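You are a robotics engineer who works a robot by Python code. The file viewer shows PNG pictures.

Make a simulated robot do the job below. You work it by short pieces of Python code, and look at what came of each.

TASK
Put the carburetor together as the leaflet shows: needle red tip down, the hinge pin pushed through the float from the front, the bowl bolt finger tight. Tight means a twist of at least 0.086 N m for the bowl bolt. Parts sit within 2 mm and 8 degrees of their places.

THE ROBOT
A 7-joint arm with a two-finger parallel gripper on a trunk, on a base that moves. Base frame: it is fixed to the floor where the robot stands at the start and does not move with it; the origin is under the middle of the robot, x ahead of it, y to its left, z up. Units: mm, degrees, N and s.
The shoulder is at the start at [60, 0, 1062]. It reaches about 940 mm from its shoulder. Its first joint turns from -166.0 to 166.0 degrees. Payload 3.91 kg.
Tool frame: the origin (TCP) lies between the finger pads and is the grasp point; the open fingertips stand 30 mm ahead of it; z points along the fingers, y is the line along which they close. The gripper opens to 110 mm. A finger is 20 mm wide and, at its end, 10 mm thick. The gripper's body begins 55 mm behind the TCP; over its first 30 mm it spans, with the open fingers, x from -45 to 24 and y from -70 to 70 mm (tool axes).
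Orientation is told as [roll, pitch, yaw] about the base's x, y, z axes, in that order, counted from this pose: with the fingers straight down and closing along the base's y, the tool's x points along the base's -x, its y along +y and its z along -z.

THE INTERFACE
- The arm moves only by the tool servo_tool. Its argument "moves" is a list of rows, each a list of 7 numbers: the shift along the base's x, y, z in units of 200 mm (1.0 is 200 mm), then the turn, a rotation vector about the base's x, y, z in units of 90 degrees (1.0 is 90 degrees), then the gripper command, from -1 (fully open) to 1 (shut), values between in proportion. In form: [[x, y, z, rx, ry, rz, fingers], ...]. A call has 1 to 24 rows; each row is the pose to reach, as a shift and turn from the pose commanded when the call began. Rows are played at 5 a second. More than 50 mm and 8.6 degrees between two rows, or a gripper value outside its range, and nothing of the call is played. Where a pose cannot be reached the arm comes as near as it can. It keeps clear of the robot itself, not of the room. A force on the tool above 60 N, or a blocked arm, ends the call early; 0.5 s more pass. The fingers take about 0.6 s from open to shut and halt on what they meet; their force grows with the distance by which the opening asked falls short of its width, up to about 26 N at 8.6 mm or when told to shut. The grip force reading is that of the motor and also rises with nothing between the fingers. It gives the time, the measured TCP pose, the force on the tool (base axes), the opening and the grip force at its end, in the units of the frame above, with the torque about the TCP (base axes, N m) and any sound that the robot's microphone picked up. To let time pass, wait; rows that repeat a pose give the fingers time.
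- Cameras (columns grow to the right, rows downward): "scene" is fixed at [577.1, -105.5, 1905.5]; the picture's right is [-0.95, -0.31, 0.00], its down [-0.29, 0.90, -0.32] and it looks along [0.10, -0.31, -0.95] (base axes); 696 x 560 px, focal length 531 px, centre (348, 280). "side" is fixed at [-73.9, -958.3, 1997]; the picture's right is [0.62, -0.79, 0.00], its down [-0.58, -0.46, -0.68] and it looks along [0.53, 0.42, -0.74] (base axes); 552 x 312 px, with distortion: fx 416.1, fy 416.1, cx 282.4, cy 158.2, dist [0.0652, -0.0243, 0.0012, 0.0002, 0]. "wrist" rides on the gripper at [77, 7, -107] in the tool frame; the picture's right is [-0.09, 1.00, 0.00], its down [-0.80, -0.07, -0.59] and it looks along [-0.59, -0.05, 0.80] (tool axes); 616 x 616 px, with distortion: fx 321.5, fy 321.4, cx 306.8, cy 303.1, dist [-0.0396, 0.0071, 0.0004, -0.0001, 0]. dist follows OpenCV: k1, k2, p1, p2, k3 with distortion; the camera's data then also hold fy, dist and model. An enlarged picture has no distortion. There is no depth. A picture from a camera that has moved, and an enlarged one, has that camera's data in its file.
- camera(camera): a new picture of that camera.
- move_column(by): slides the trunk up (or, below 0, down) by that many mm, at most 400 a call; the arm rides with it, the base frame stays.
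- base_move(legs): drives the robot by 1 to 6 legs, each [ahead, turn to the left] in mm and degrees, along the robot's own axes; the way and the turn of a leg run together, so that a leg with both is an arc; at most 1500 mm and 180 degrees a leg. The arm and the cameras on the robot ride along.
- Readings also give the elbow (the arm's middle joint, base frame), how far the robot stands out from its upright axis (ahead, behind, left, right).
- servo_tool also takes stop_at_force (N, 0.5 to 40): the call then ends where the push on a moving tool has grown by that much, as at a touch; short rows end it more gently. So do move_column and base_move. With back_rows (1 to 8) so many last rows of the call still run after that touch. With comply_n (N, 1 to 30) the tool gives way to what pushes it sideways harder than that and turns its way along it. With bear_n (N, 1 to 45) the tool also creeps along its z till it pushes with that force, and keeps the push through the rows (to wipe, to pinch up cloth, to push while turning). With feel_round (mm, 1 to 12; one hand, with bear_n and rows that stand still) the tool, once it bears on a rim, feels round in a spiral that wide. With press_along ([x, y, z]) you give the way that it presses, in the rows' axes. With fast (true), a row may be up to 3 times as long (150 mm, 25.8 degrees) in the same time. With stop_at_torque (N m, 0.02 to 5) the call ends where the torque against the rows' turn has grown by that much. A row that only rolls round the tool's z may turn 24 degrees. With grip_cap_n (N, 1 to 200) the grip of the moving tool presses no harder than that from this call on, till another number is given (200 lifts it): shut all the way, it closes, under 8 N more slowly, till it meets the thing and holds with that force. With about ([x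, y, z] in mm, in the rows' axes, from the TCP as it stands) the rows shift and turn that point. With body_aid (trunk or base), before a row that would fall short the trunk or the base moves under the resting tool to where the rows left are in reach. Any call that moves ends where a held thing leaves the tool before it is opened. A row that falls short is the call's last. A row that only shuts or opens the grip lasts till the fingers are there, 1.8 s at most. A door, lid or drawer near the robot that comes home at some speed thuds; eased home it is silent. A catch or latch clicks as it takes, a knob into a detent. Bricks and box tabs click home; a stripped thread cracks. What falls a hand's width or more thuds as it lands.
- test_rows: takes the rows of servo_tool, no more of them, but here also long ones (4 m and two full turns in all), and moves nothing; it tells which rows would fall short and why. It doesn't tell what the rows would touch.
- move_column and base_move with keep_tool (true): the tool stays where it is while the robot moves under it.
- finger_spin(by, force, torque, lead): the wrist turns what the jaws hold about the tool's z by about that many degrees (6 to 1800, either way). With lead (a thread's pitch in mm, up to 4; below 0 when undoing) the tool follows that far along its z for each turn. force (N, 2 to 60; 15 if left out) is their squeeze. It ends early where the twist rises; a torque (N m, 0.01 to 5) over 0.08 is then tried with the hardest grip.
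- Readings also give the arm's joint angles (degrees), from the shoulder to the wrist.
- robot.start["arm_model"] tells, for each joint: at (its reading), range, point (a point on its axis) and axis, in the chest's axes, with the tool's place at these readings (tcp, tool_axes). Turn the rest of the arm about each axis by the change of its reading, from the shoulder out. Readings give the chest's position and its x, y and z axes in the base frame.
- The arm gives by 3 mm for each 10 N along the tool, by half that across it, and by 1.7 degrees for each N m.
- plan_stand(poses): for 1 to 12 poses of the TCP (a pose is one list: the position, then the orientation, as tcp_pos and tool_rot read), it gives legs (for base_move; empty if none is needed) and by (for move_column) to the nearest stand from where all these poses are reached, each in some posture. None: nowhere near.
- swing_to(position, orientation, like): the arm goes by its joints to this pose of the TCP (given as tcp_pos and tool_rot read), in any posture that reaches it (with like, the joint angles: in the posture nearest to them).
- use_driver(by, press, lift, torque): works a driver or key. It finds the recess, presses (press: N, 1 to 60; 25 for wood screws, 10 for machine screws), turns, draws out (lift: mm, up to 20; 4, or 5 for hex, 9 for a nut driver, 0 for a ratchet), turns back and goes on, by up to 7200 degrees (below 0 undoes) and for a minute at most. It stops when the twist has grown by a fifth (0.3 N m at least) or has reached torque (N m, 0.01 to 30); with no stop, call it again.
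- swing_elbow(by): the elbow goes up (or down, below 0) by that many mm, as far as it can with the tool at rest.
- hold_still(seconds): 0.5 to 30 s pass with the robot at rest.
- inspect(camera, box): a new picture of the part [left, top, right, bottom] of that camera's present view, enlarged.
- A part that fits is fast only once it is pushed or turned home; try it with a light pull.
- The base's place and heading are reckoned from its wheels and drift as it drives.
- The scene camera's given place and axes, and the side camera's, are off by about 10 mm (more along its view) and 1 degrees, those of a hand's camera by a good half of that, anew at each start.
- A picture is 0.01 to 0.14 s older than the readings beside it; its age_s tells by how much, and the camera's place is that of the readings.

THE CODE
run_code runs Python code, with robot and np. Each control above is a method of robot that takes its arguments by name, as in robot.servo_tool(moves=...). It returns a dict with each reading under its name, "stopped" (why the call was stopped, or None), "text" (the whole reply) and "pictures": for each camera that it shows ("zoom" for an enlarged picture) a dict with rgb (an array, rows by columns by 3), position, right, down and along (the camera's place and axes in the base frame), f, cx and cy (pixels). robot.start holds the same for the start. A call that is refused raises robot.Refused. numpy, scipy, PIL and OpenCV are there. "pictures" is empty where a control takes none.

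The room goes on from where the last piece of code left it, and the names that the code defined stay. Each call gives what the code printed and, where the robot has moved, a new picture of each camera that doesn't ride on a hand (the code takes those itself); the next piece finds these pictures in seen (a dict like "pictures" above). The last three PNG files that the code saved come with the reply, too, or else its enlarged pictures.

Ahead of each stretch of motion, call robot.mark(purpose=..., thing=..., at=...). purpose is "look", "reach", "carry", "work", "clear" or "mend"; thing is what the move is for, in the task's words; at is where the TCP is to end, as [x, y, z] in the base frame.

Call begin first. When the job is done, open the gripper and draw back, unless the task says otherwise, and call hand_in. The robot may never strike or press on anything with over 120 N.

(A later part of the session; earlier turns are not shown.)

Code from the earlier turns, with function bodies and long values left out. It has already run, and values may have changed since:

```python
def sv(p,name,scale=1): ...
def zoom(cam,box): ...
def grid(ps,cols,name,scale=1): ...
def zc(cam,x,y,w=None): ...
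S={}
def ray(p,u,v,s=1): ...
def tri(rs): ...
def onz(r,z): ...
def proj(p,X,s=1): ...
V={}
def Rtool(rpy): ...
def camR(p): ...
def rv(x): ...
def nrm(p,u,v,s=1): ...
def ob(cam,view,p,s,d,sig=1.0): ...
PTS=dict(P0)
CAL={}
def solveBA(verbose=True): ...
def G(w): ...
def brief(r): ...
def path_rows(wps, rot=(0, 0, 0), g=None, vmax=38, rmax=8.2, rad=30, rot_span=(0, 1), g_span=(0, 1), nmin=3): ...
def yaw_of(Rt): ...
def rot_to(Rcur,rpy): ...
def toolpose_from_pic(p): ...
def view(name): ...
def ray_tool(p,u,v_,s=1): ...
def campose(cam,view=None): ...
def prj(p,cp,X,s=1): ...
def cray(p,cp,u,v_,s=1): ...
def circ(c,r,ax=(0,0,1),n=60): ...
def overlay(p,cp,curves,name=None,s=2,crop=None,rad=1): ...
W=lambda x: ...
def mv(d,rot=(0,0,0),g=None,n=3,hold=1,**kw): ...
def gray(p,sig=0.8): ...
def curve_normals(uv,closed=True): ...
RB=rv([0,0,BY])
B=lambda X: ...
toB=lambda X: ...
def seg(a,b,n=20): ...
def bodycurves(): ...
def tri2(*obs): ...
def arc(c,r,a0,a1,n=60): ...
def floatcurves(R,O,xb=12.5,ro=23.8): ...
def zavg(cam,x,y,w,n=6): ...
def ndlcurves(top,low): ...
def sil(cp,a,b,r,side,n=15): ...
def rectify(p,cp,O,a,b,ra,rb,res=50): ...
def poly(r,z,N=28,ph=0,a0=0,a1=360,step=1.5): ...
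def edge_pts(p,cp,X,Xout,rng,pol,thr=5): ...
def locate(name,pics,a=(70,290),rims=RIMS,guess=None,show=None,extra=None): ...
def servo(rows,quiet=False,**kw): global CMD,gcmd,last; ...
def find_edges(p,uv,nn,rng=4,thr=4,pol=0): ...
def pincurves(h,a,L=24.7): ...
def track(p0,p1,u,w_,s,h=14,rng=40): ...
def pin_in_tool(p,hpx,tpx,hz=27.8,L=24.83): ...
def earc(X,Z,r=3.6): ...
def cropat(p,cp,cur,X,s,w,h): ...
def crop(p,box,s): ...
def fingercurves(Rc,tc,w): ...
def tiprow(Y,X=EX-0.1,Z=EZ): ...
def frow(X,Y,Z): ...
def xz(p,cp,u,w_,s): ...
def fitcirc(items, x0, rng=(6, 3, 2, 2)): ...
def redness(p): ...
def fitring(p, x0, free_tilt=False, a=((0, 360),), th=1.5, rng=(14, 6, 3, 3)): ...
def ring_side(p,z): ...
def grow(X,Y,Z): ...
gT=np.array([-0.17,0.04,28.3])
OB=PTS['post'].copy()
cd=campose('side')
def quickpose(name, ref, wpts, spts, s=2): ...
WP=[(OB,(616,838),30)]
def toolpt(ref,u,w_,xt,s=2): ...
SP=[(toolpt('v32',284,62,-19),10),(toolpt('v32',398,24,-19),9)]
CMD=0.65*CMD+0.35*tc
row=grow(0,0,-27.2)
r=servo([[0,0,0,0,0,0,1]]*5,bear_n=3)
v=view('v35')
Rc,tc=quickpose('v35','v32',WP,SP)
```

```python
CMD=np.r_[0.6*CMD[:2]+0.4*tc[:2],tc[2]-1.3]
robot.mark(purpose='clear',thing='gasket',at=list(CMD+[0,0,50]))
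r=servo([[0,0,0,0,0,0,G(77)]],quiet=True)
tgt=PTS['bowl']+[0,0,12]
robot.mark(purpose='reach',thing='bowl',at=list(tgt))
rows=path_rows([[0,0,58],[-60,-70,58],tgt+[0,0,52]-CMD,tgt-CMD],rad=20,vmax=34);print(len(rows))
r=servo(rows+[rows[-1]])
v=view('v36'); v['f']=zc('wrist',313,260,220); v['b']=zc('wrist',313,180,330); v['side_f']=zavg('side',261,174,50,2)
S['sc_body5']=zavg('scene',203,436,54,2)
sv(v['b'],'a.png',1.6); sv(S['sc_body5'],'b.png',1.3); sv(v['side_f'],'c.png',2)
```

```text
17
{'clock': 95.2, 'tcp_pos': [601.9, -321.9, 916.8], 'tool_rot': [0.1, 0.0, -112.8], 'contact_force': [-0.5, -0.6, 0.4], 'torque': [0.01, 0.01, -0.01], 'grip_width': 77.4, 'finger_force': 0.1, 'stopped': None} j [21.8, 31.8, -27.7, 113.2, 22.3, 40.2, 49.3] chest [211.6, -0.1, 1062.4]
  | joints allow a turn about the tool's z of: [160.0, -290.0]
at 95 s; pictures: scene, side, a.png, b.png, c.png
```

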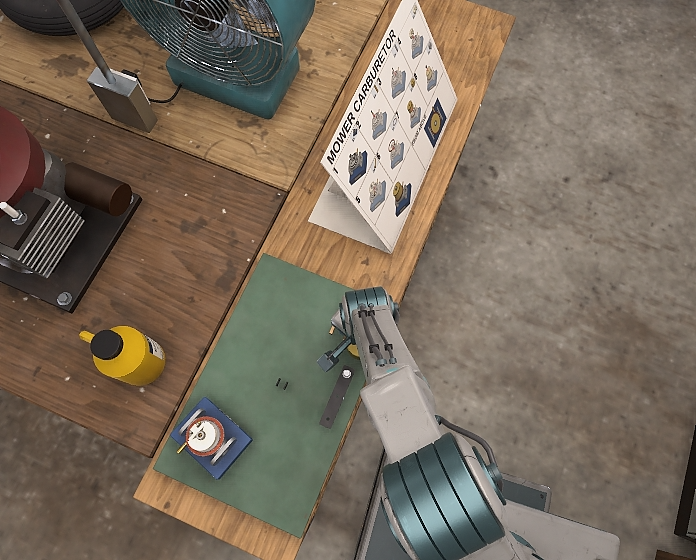

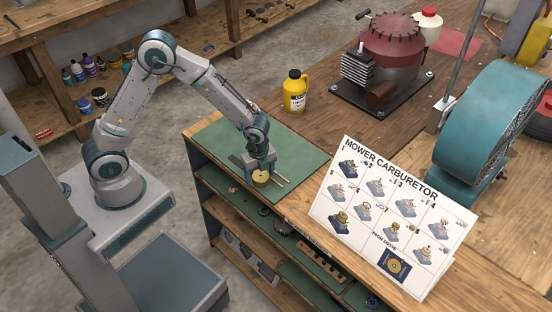

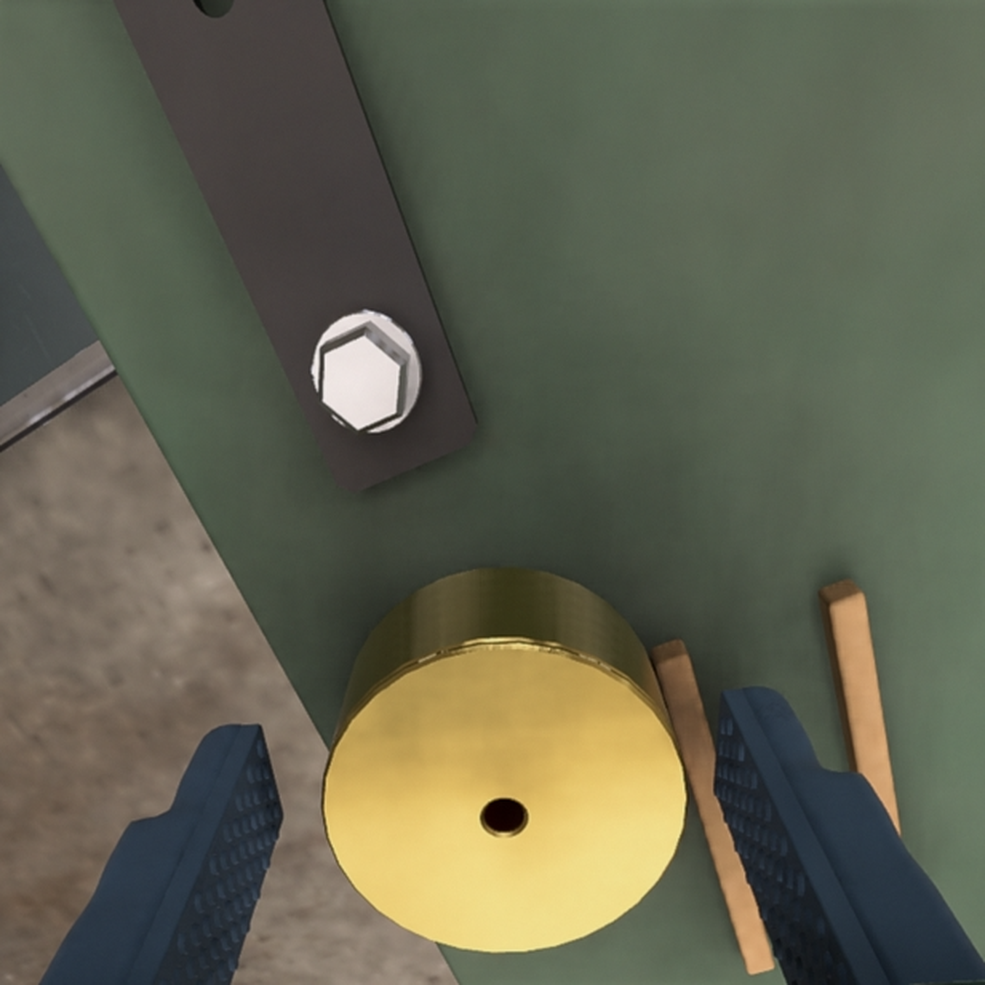

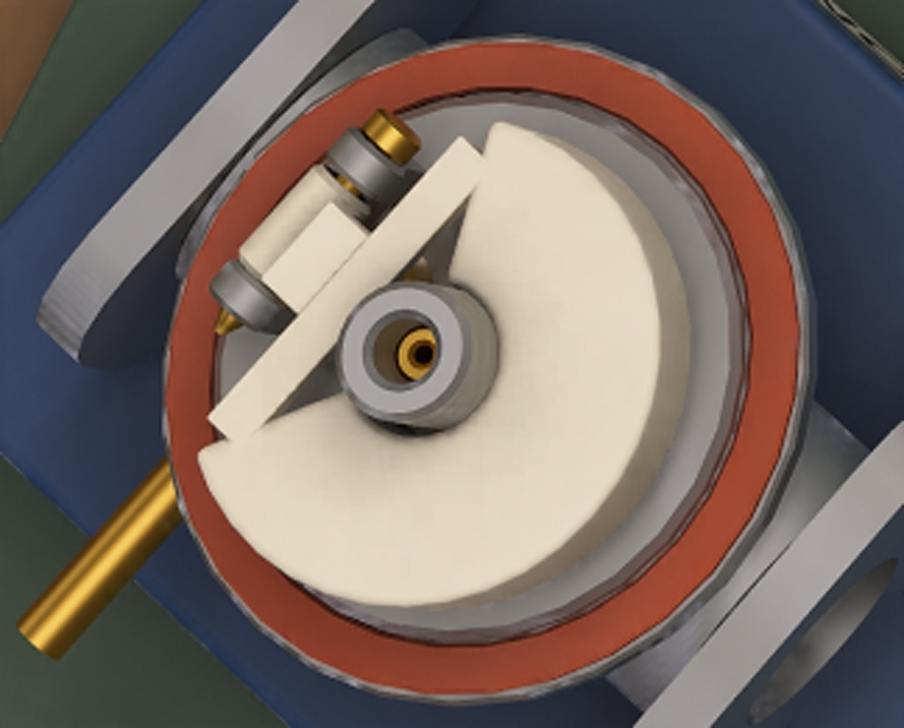

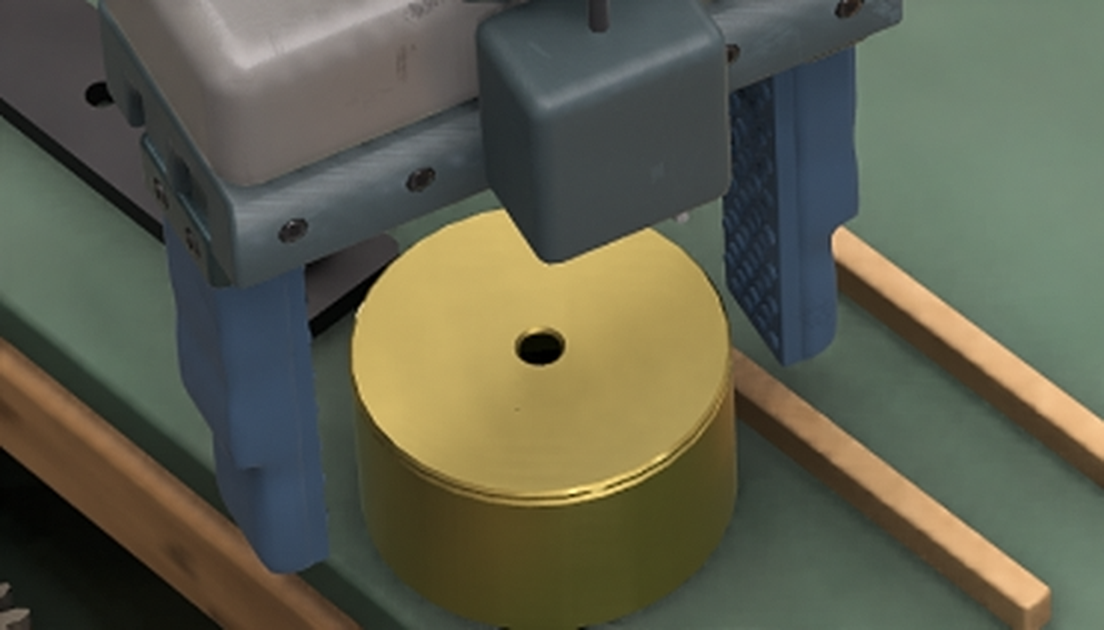

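```python
ob('wrist','v36',v['b'],1.6,{'bowl':(504.5,818),'bolt':(361,382),'rkE':(338,481),'rkF':(358,491),'rkG':(468,445),'rkH':(476,423)},1)
ob('side','v36',v['side_f'],2,{'F-+':(783,367),'F--':(328,561)},1); ob('side',None,v['side_f'],2,{'bowl':(540,346)},0.8)
C=solveBA(False);OB0=OB;OB=PTS['post'].copy();cd=campose('side');Rc,tc=C['v36'];print(tc-CMD,Rc.T@(PTS['bowl']-tc))
CMD=0.5*CMD+0.5*tc
r=servo([[0,0,0,0,0,0,1]],grip_cap_n=14)
v=view('v37'); v['f']=zc('wrist',313,260,220); v['b']=zc('wrist',313,180,330); v['side_f']=zavg('side',261,174,50,2)
q1=track(V['v36']['b'],v['b'],504.5,818,1.6,h=20);q2=track(V['v36']['side_f'],v['side_f'],540,346,2,h=16)
X,e=tri([cray(v['b'],campose('wrist','v36'),*q1,1.6),cray(v['side_f'],cd,*q2,2)]);bT=Rc.T@(X-tc);print(bT,e)
assert 56<r['grip_width']<62 and abs(bT[1])<1
tgt=B([0.5,0,34+3])-Rc@bT
robot.mark(purpose='carry',thing='bowl',at=list(B([0,0,2.2])-Rc@bT))
rows=path_rows([[0,0,45],[70,80,tgt[2]+10-CMD[2]],tgt+[0,0,14]-CMD,tgt-CMD],rad=22,vmax=32);print(len(rows))
r=servo(rows+[rows[-1]])
v=view('v38'); v['f']=zc('wrist',313,235,250); v['side_f']=zavg('side',249,100,66,2)
sv(v['f'],'a.png',2); sv(v['side_f'],'b.png',2)
```

```text
[-1.51  1.83  0.02] [-1.06  1.96 11.9 ]
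{'clock': 96.4, 'tcp_pos': [602.5, -322.9, 918.5], 'tool_rot': [0.1, 0.0, -112.8], 'contact_force': [0.6, -0.3, 0.2], 'torque': [0.0, -0.01, 0.0], 'grip_width': 58.8, 'finger_force': 13.1, 'stopped': None} j [21.8, 31.8, -27.8, 113.2, 22.3, 40.3, 49.4] chest [211.6, -0.1, 1062.4]
  | mean force: [-0.13, -0.14, 0.35]
  | joints allow a turn about the tool's z of: [160.0, -290.0]
[-0.72  0.25 11.92] [np.float64(0.18590538410423116), np.float64(0.18590538410412014)]
17
{'clock': 100.2, 'tcp_pos': [817.4, -76.9, 1017.4], 'tool_rot': [0.1, 0.0, -112.8], 'contact_force': [-0.4, 0.6, 0.0], 'torque': [-0.02, 0.0, -0.02], 'grip_width': 58.8, 'finger_force': 13.7, 'stopped': None} j [-10.2, 33.7, -26.1, 89.0, 16.2, 61.1, 92.7] chest [211.7, 0.0, 1062.4]
  | joints allow a turn about the tool's z of: [110.0, -320.0]
at 100 s; pictures: scene, side, a.png, b.png
```

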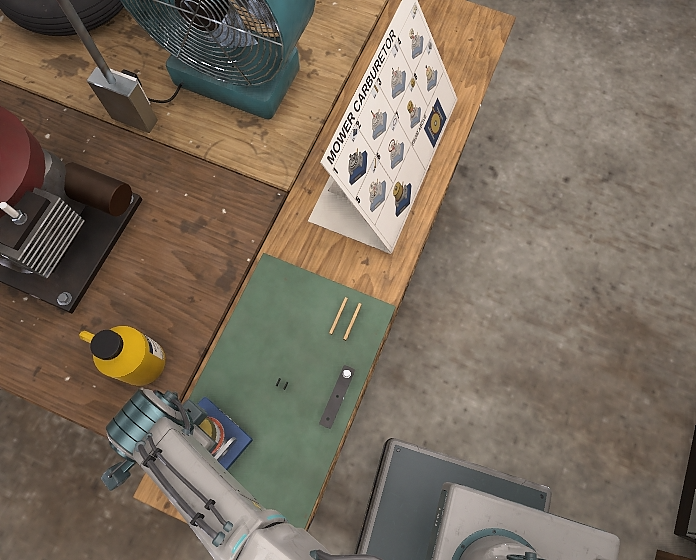

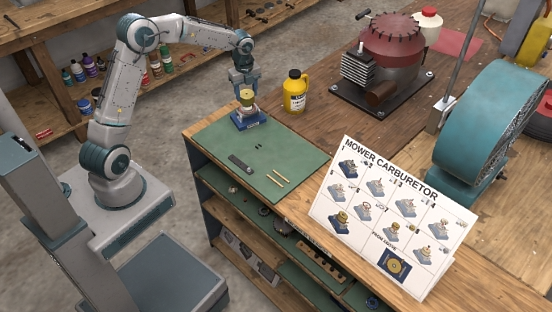

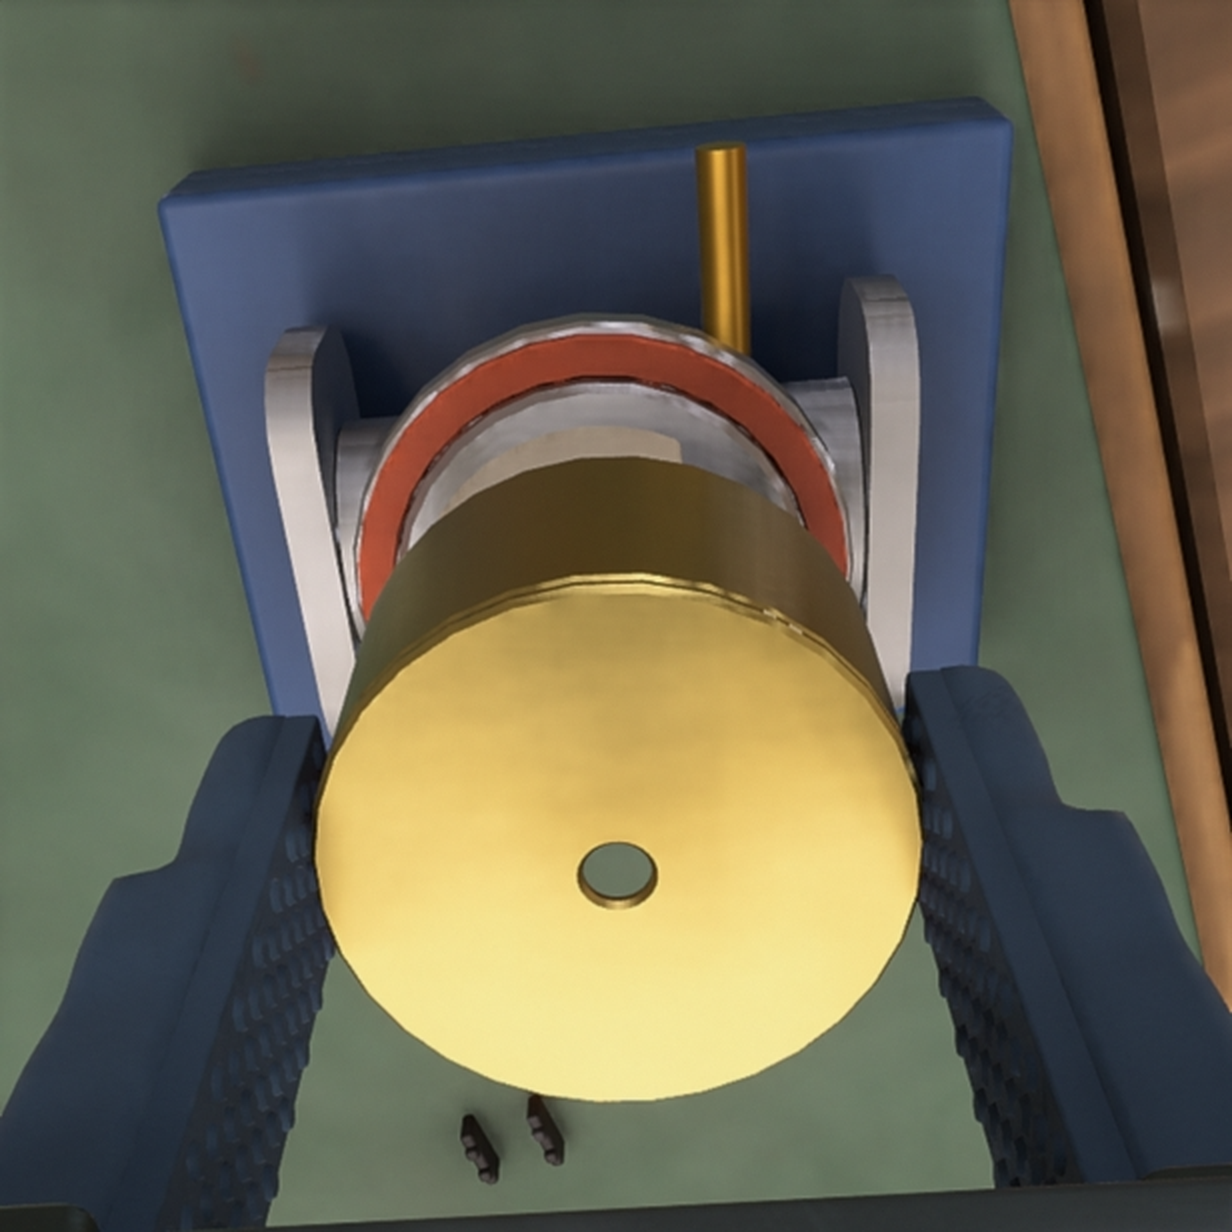

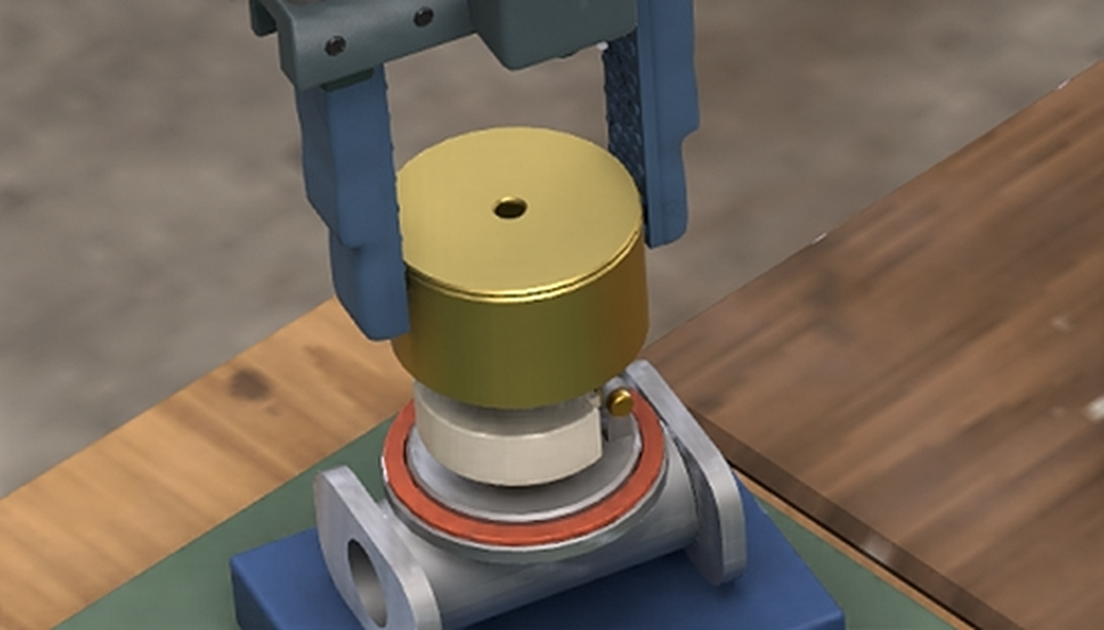

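```python
ob('wrist','v31',V['v31']['f'],2,{'pipe':(748,109)},0.8);ob('wrist','v32',V['v32']['f'],2,{'pipe':(787.5,34)},0.8);ob('wrist','v38',v['f'],2,{'pipe':(721,149)},0.8)
ob('wrist','v11',V['v11']['b'],2,{'pipe':(945,765)},1);ob('wrist','v4',V['v4']['b'],2,{'pipe':(1008,731)},1);ob('scene',None,S['sc_body'],2,{'pipe':(281,747)},1)
ob('wrist','v31',V['v31']['f'],2,{'baseBR':(1111,78)},1.5);ob('wrist','v38',v['f'],2,{'baseBR':(1010,124),'baseBL':(162,206)},1.5);ob('scene',None,S['sc_body'],2,{'baseBR':(179,523)},2)
ob('side','v38',v['side_f'],2,{'F-+':(651,248.5),'F--':(409,333)},1)
PTS['pipe']=B([17,54,-45]);PTS['baseBR']=B([59,44,-74.7])
C=solveBA(False);OB0=OB;OB=PTS['post'].copy();CMD=CMD-OB0+OB;cd=campose('side');Rc,tc=C['v38']
X,e=tri([cray(v['f'],campose('wrist','v38'),617.5,876,2),cray(v['side_f'],cd,510,207.5,2)]);print(toB(PTS['pipe']),'hole',toB(X),e,Rc.T@(X-tc),'err',(tc-CMD)@RB)
bT=Rc.T@(X-tc)
cur=[circ(W(bT+[0,0,1.3]),29.6,n=120),circ(W(bT+[0,0,33.5]),29.6,n=120)]
overlay(v['side_f'],cd,cur,'b.png',6,crop=(1100,330,2050,1330));overlay(v['f'],campose('wrist','v38'),cur,'a.png',3,crop=(420,620,1420,1700))
```

```text
[ 17.84  50.06 -40.91] hole [ 1.65  0.37 37.28] [np.float64(0.1521113690662964), np.float64(0.15211136906643935)] [-1.07  0.18 12.45] err [1.23 0.73 0.81]
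at 100 s; pictures: b.png, a.png
```

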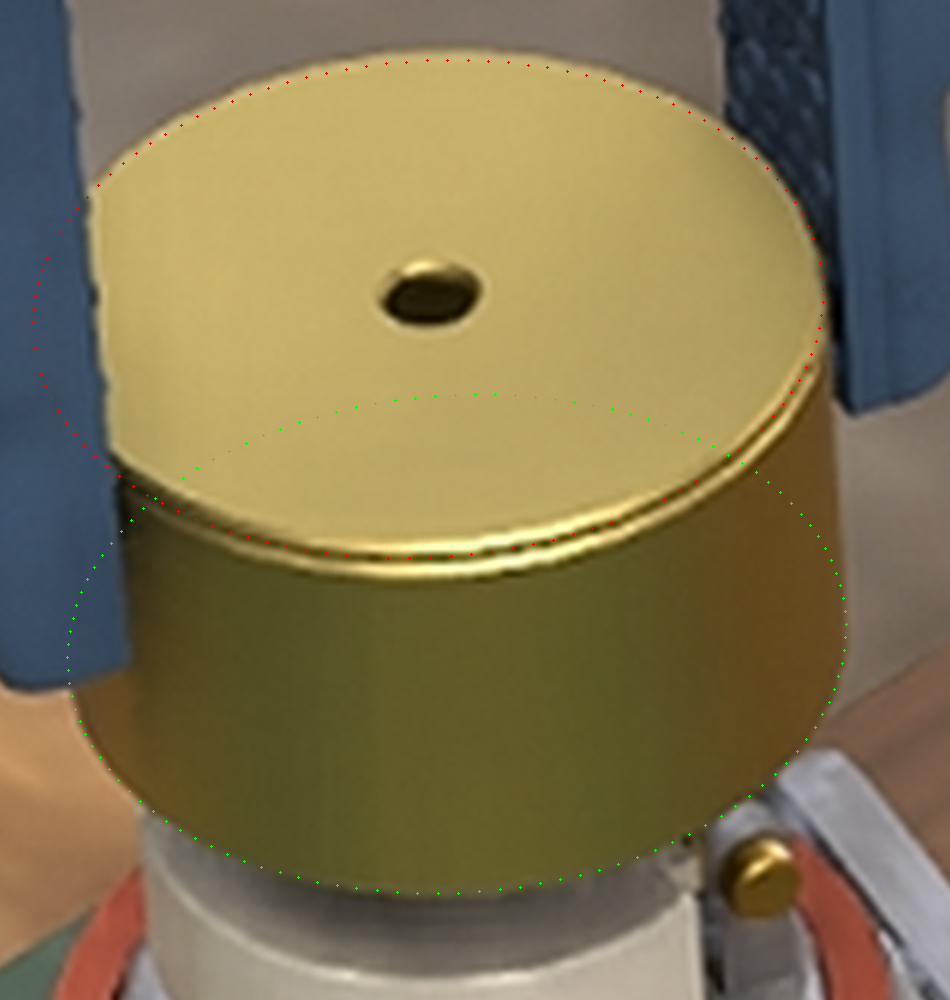

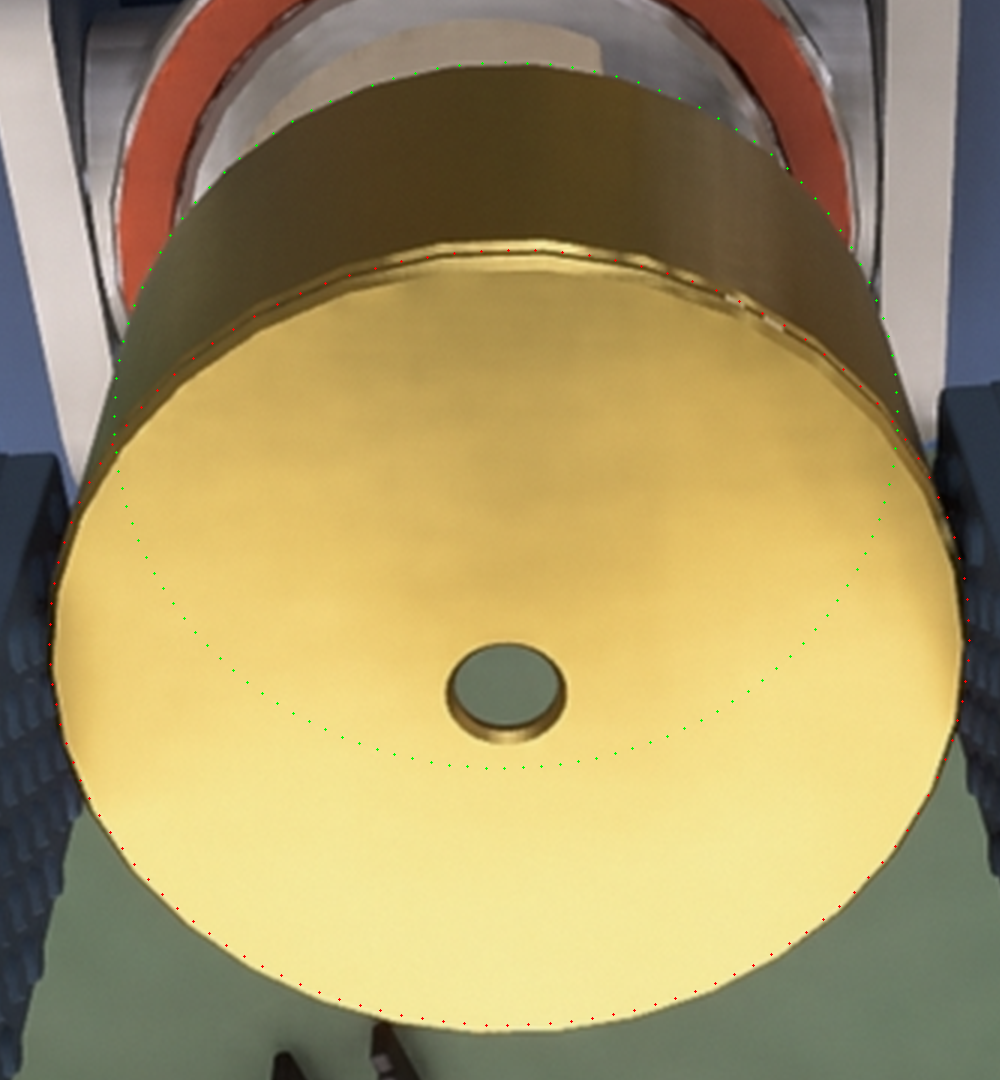

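```python
bT=np.array([-0.95,0.15,12.1])
CMD=0.45*CMD+0.55*tc
def brow(X,Y,Z): return list((B([X,Y,Z])-Rc@(bT+[0,0,34])-CMD)/200)+[0,0,0,1]
rows=[brow(0.9,-0.2,0),brow(0.9,-0.2,-5),brow(0.9,-0.2,-10),brow(0.9,-0.2,-15),brow(0.6,-0.1,-20),brow(0.2,0,-25),brow(0,0,-27.8)]
r=servo(rows,stop_at_force=3.5)
v=view('v39'); v['f']=zc('wrist',313,235,250); v['side_f']=zavg('side',249,100,66,2)
WP=[(PTS['pipe'],(721,149),16)];SP=[(toolpt('v38',335,45,-19),8),(toolpt('v38',510,207.5,bT[0]),14)]
Rc,tc=quickpose('v39','v38',WP,SP);print('err',(tc-CMD)@RB,'rim',toB(W(bT+[0,0,34])))
sv(v['f'],'a.png',1.6); sv(v['side_f'],'b.png',2)
```

```text
{'clock': 102.0, 'tcp_pos': [816.9, -77.4, 984.7], 'tool_rot': [0.0, 0.0, -112.8], 'contact_force': [-1.0, -0.2, -0.5], 'torque': [-0.01, 0.01, 0.01], 'grip_width': 58.8, 'finger_force': 13.1, 'stopped': None} j [-9.6, 35.7, -25.3, 91.2, 17.3, 57.0, 91.6] chest [211.8, 0.0, 1062.4]
  | joints allow a turn about the tool's z of: [110.0, -320.0]
res [-24.7  -5.7 -23.4 -10.  -22.3  21.5]
err [ 1.75  4.26 29.95] rim [1.71 4.26 2.15]
at 102 s; pictures: scene, side, a.png, b.png
```

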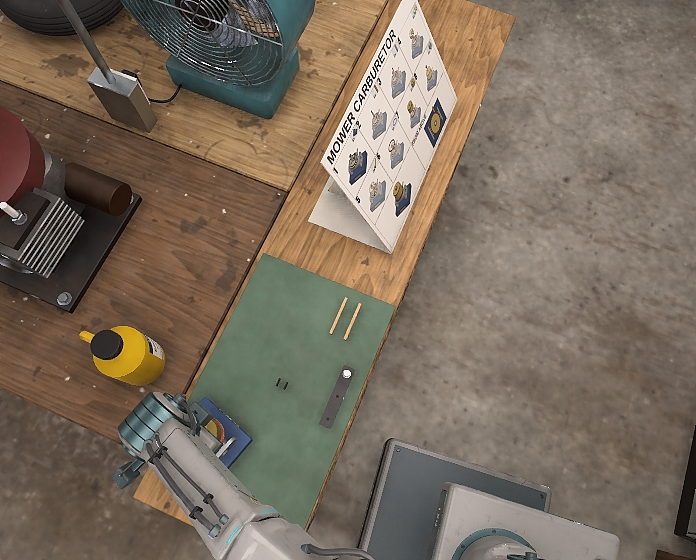

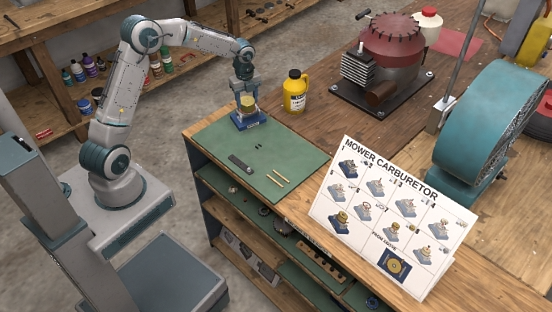

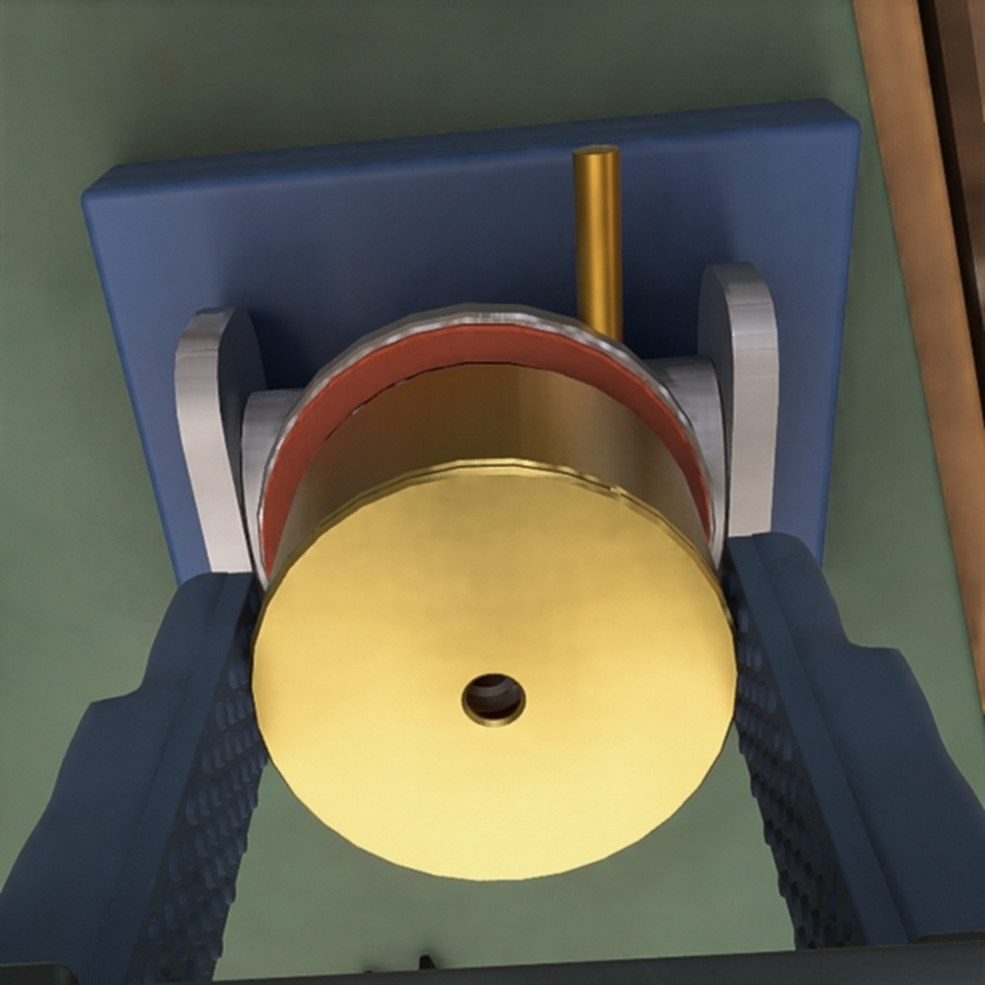

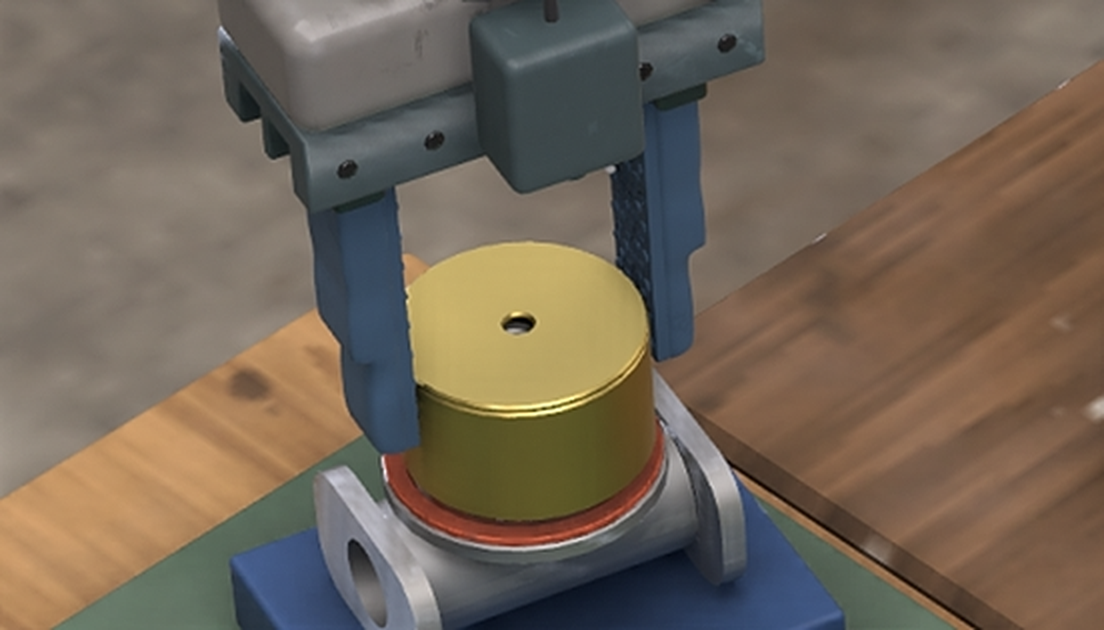

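```python
ob('wrist','v39',v['f'],1.6,{'pipe':(597,150)},0.8);ob('wrist','v39',v['f'],1.6,{'baseBR':(858,125),'baseBL':(85,197)},1.5)
ob('side','v39',v['side_f'],2,{'F-+':(658,361.5),'F--':(419,447)},1)
C=solveBA(False);OB0=OB;OB=PTS['post'].copy();CMD=CMD-OB0+OB;cd=campose('side');Rc,tc=C['v39']
print('err',(tc-CMD)@RB,'rim',toB(W(bT+[0,0,34])))
WP=[(PTS['pipe'],(597/0.8,150/0.8),16)];SP=[(toolpt('v39',347,168,-19),8),(toolpt('v39',434,140,-19),8),(toolpt('v39',727,42,-19),8)]
```

```text
err [ 0.96 -0.99 -0.54] rim [  0.91  -0.99 -28.34]
at 102 s; pictures: none, as the robot has not moved
```

```python
ok=False
for k in range(3):
    CMD=0.58*CMD+0.42*tc
    r=servo([brow(0,0,-28.3)]*2,quiet=True)
    nm='v40_%d'%k; v=view(nm); v['f']=zc('wrist',313,235,250); v['side_f']=zavg('side',249,100,66,2)
    Rc,tc=quickpose(nm,'v39',WP,SP); rim=toB(W(bT+[0,0,34]));print('err',(tc-CMD)@RB,'rim',rim,r['contact_force'])
    if np.linalg.norm(tc-CMD)>4: break
    if np.hypot(*rim[:2])<0.75: ok=True;break
if ok:
    r=servo([[0,0,0,0,0,0,1]]*6,bear_n=6)
    v=view('v41'); v['f']=zc('wrist',313,235,250); v['side_f']=zavg('side',249,100,66,2)
    Rc,tc=quickpose('v41','v39',WP,SP);print('rim',toB(W(bT+[0,0,34])))
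sv(v['f'],'a.png',1.3); sv(v['side_f'],'b.png',2)
```

```text
res [-0.  -0.  -0.  -0.   0.  -0.1 -0.1  0.1]
err [-0.7  -0.79  0.01] rim [ -0.63  -0.79 -28.29] [-0.7, 0.5, -0.1]
res [-0.4 -0.1 -0.4  0.2 -0.4 -0.  -0.2  0.1]
err [-0.5  -0.82 -0.04] rim [ -0.51  -0.82 -28.34] [0.0, -0.4, -0.2]
res [-0.4 -0.1 -0.3  0.2 -0.3  0.  -0.3  0. ]
err [-0.5  -0.84 -0.09] rim [ -0.5   -0.84 -28.39] [0.1, -0.4, -0.1]
at 103 s; pictures: scene, side, a.png, b.png
```

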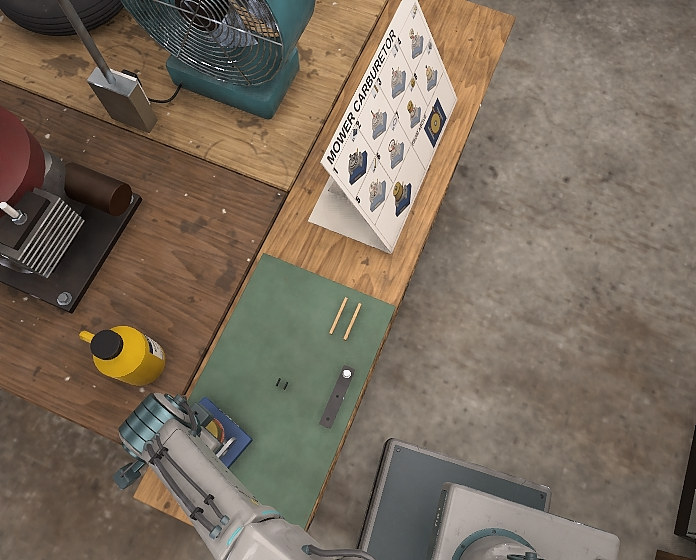

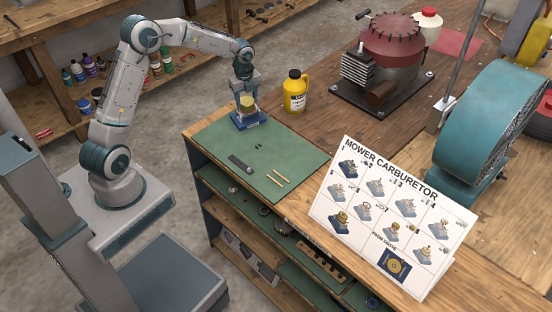

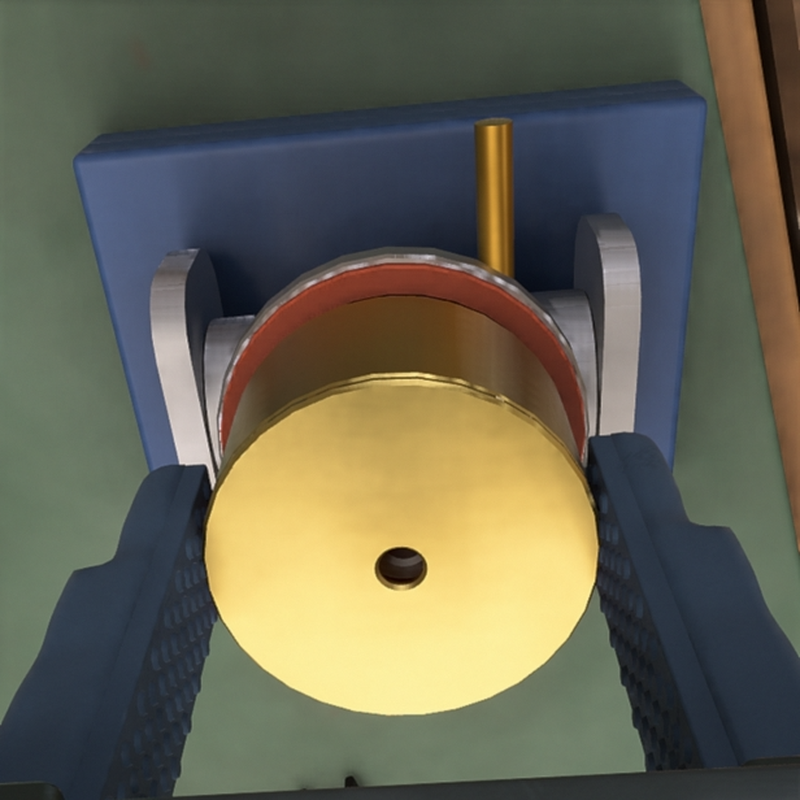

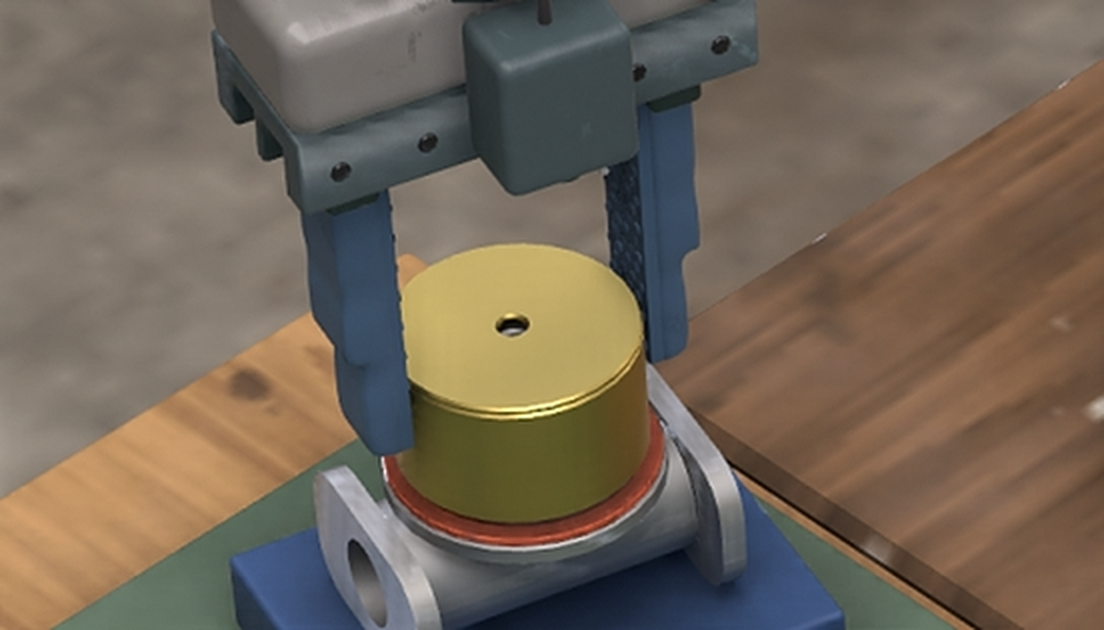

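```python
r=servo([[0,0,0,0,0,0,1]]*6,bear_n=7,grip_cap_n=20)
v=view('v41'); v['f']=zc('wrist',313,235,250); v['side_f']=zavg('side',249,100,66,2)
Rc,tc=quickpose('v41','v39',WP,SP);print('rim',toB(W(bT+[0,0,34])))
sv(v['f'],'a.png',1.3); sv(v['side_f'],'b.png',2)
```

```text
{'clock': 104.8, 'tcp_pos': [815.1, -77.1, 981.2], 'tool_rot': [0.0, 0.0, -112.9], 'contact_force': [0.1, -0.4, 7.6], 'torque': [0.0, 0.0, -0.01], 'grip_width': 58.3, 'finger_force': 20.4, 'stopped': None} j [-9.7, 35.9, -25.2, 91.6, 17.4, 56.4, 91.6] chest [210.9, 0.0, 1062.8]
  | mean force: [0.01, 0.31, 4.66]
  | joints allow a turn about the tool's z of: [110.0, -320.0]
res [ 0.2  0.1  0.1 -0.4  0.1 -0.3  0.3  0.5]
rim [ -0.21  -0.27 -31.76]
at 105 s; pictures: scene, side, a.png, b.png
```

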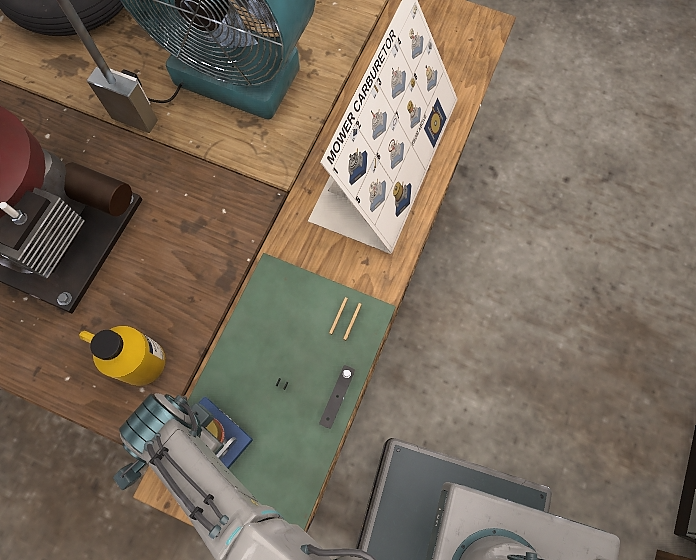

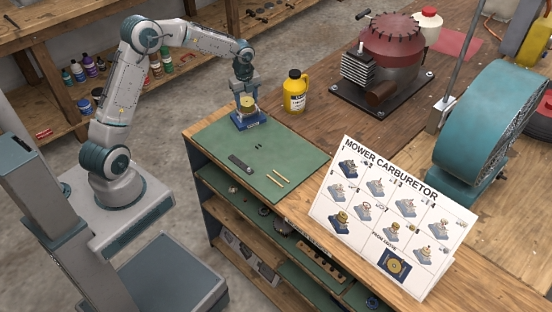

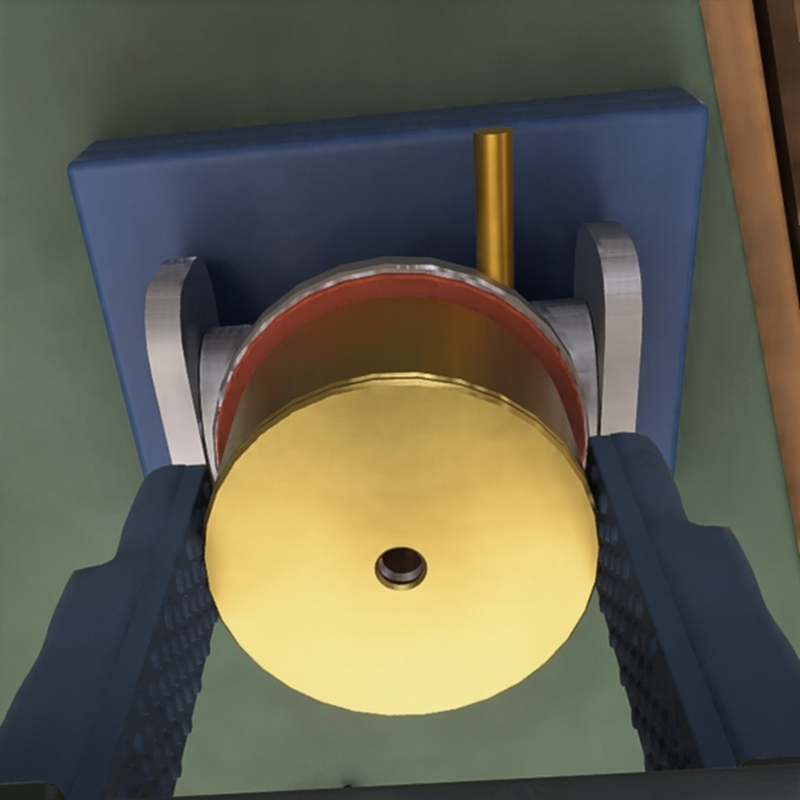

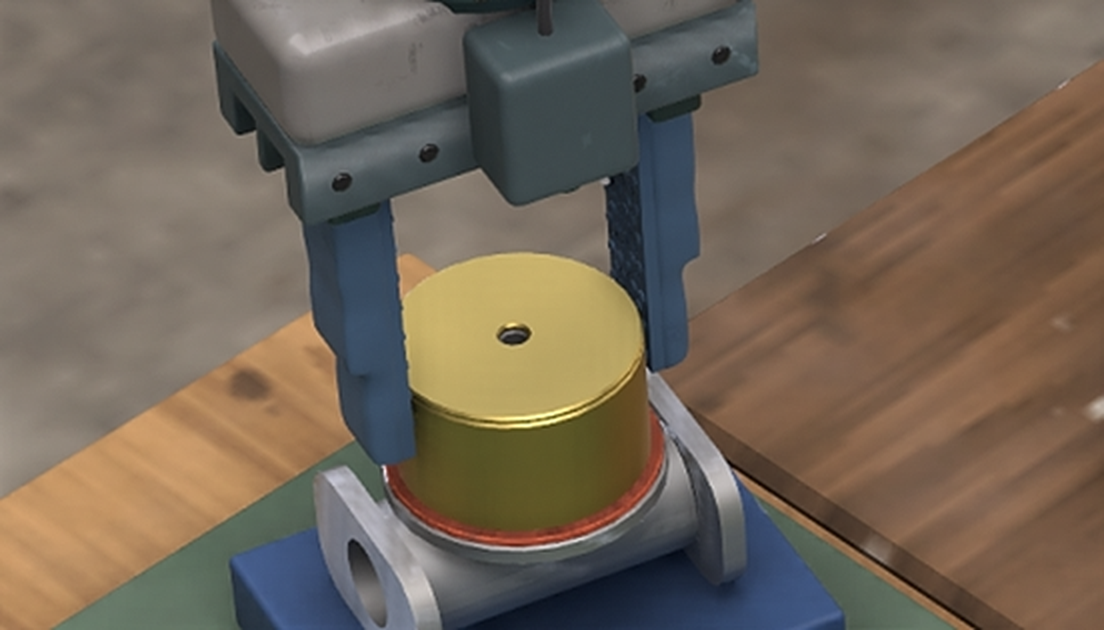

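```python
cp=campose('wrist','v19');p=V['v19']['nb']
for px,ang in[((1040-770,382),173.8),((1135-770,421),113.8),((1163-770,492),53.8)]:
    print(tri([cray(p,cp,*px,1.25),(PTS['bolt']+6.9*np.array([np.cos(np.radians(ang)),np.sin(np.radians(ang)),0]),np.array([0,0,1.]))])[0]-PTS['bolt'])
CMD=np.r_[0.3*CMD[:2]+0.7*tc[:2],tc[2]-2.3]
robot.mark(purpose='clear',thing='bowl',at=list(CMD+[0,0,35]))
r=servo([[0,0,0,0,0,0,G(72)]],quiet=True)
tgt=PTS['bolt']+[0,0,24.8]
robot.mark(purpose='reach',thing='bowl bolt',at=list(tgt))
rows=path_rows([[0,0,42],[-60,-55,42],tgt+[0,0,40]-CMD,tgt-CMD],rot_to(Rc,[0,0,-6.2]),G(24),rad=18,vmax=32,rmax=8.5,rot_span=(0.15,0.88),g_span=(0.3,0.8));print(len(rows))
r=servo(rows+[rows[-1]])
v=view('v42'); v['f']=zc('wrist',313,260); v['b']=zc('wrist',400,250,400); v['side_f']=zavg('side',249,166,50,2)
S['sc_body6']=zavg('scene',201,436,54,2)
sv(v['f'],'a.png',1.5); sv(S['sc_body6'],'b.png',1.2); sv(v['side_f'],'c.png',2)
```

```text
[-6.84  0.76 -7.43]
[-2.77  6.32 -7.47]
[ 4.06  5.56 -7.56]
20
{'clock': 110.1, 'tcp_pos': [613.0, -260.1, 913.8], 'tool_rot': [0.1, 0.4, -6.3], 'contact_force': [-0.3, 0.6, -0.2], 'torque': [-0.01, 0.05, 0.04], 'grip_width': 24.3, 'finger_force': 0.1, 'stopped': None} j [31.3, 26.3, -7.0, 119.5, 5.2, 34.8, -35.7] chest [211.4, -0.3, 1062.7]
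  | joints allow a turn about the tool's z of: [260.0, -200.0]
at 110 s; pictures: scene, side, a.png, b.png, c.png
```

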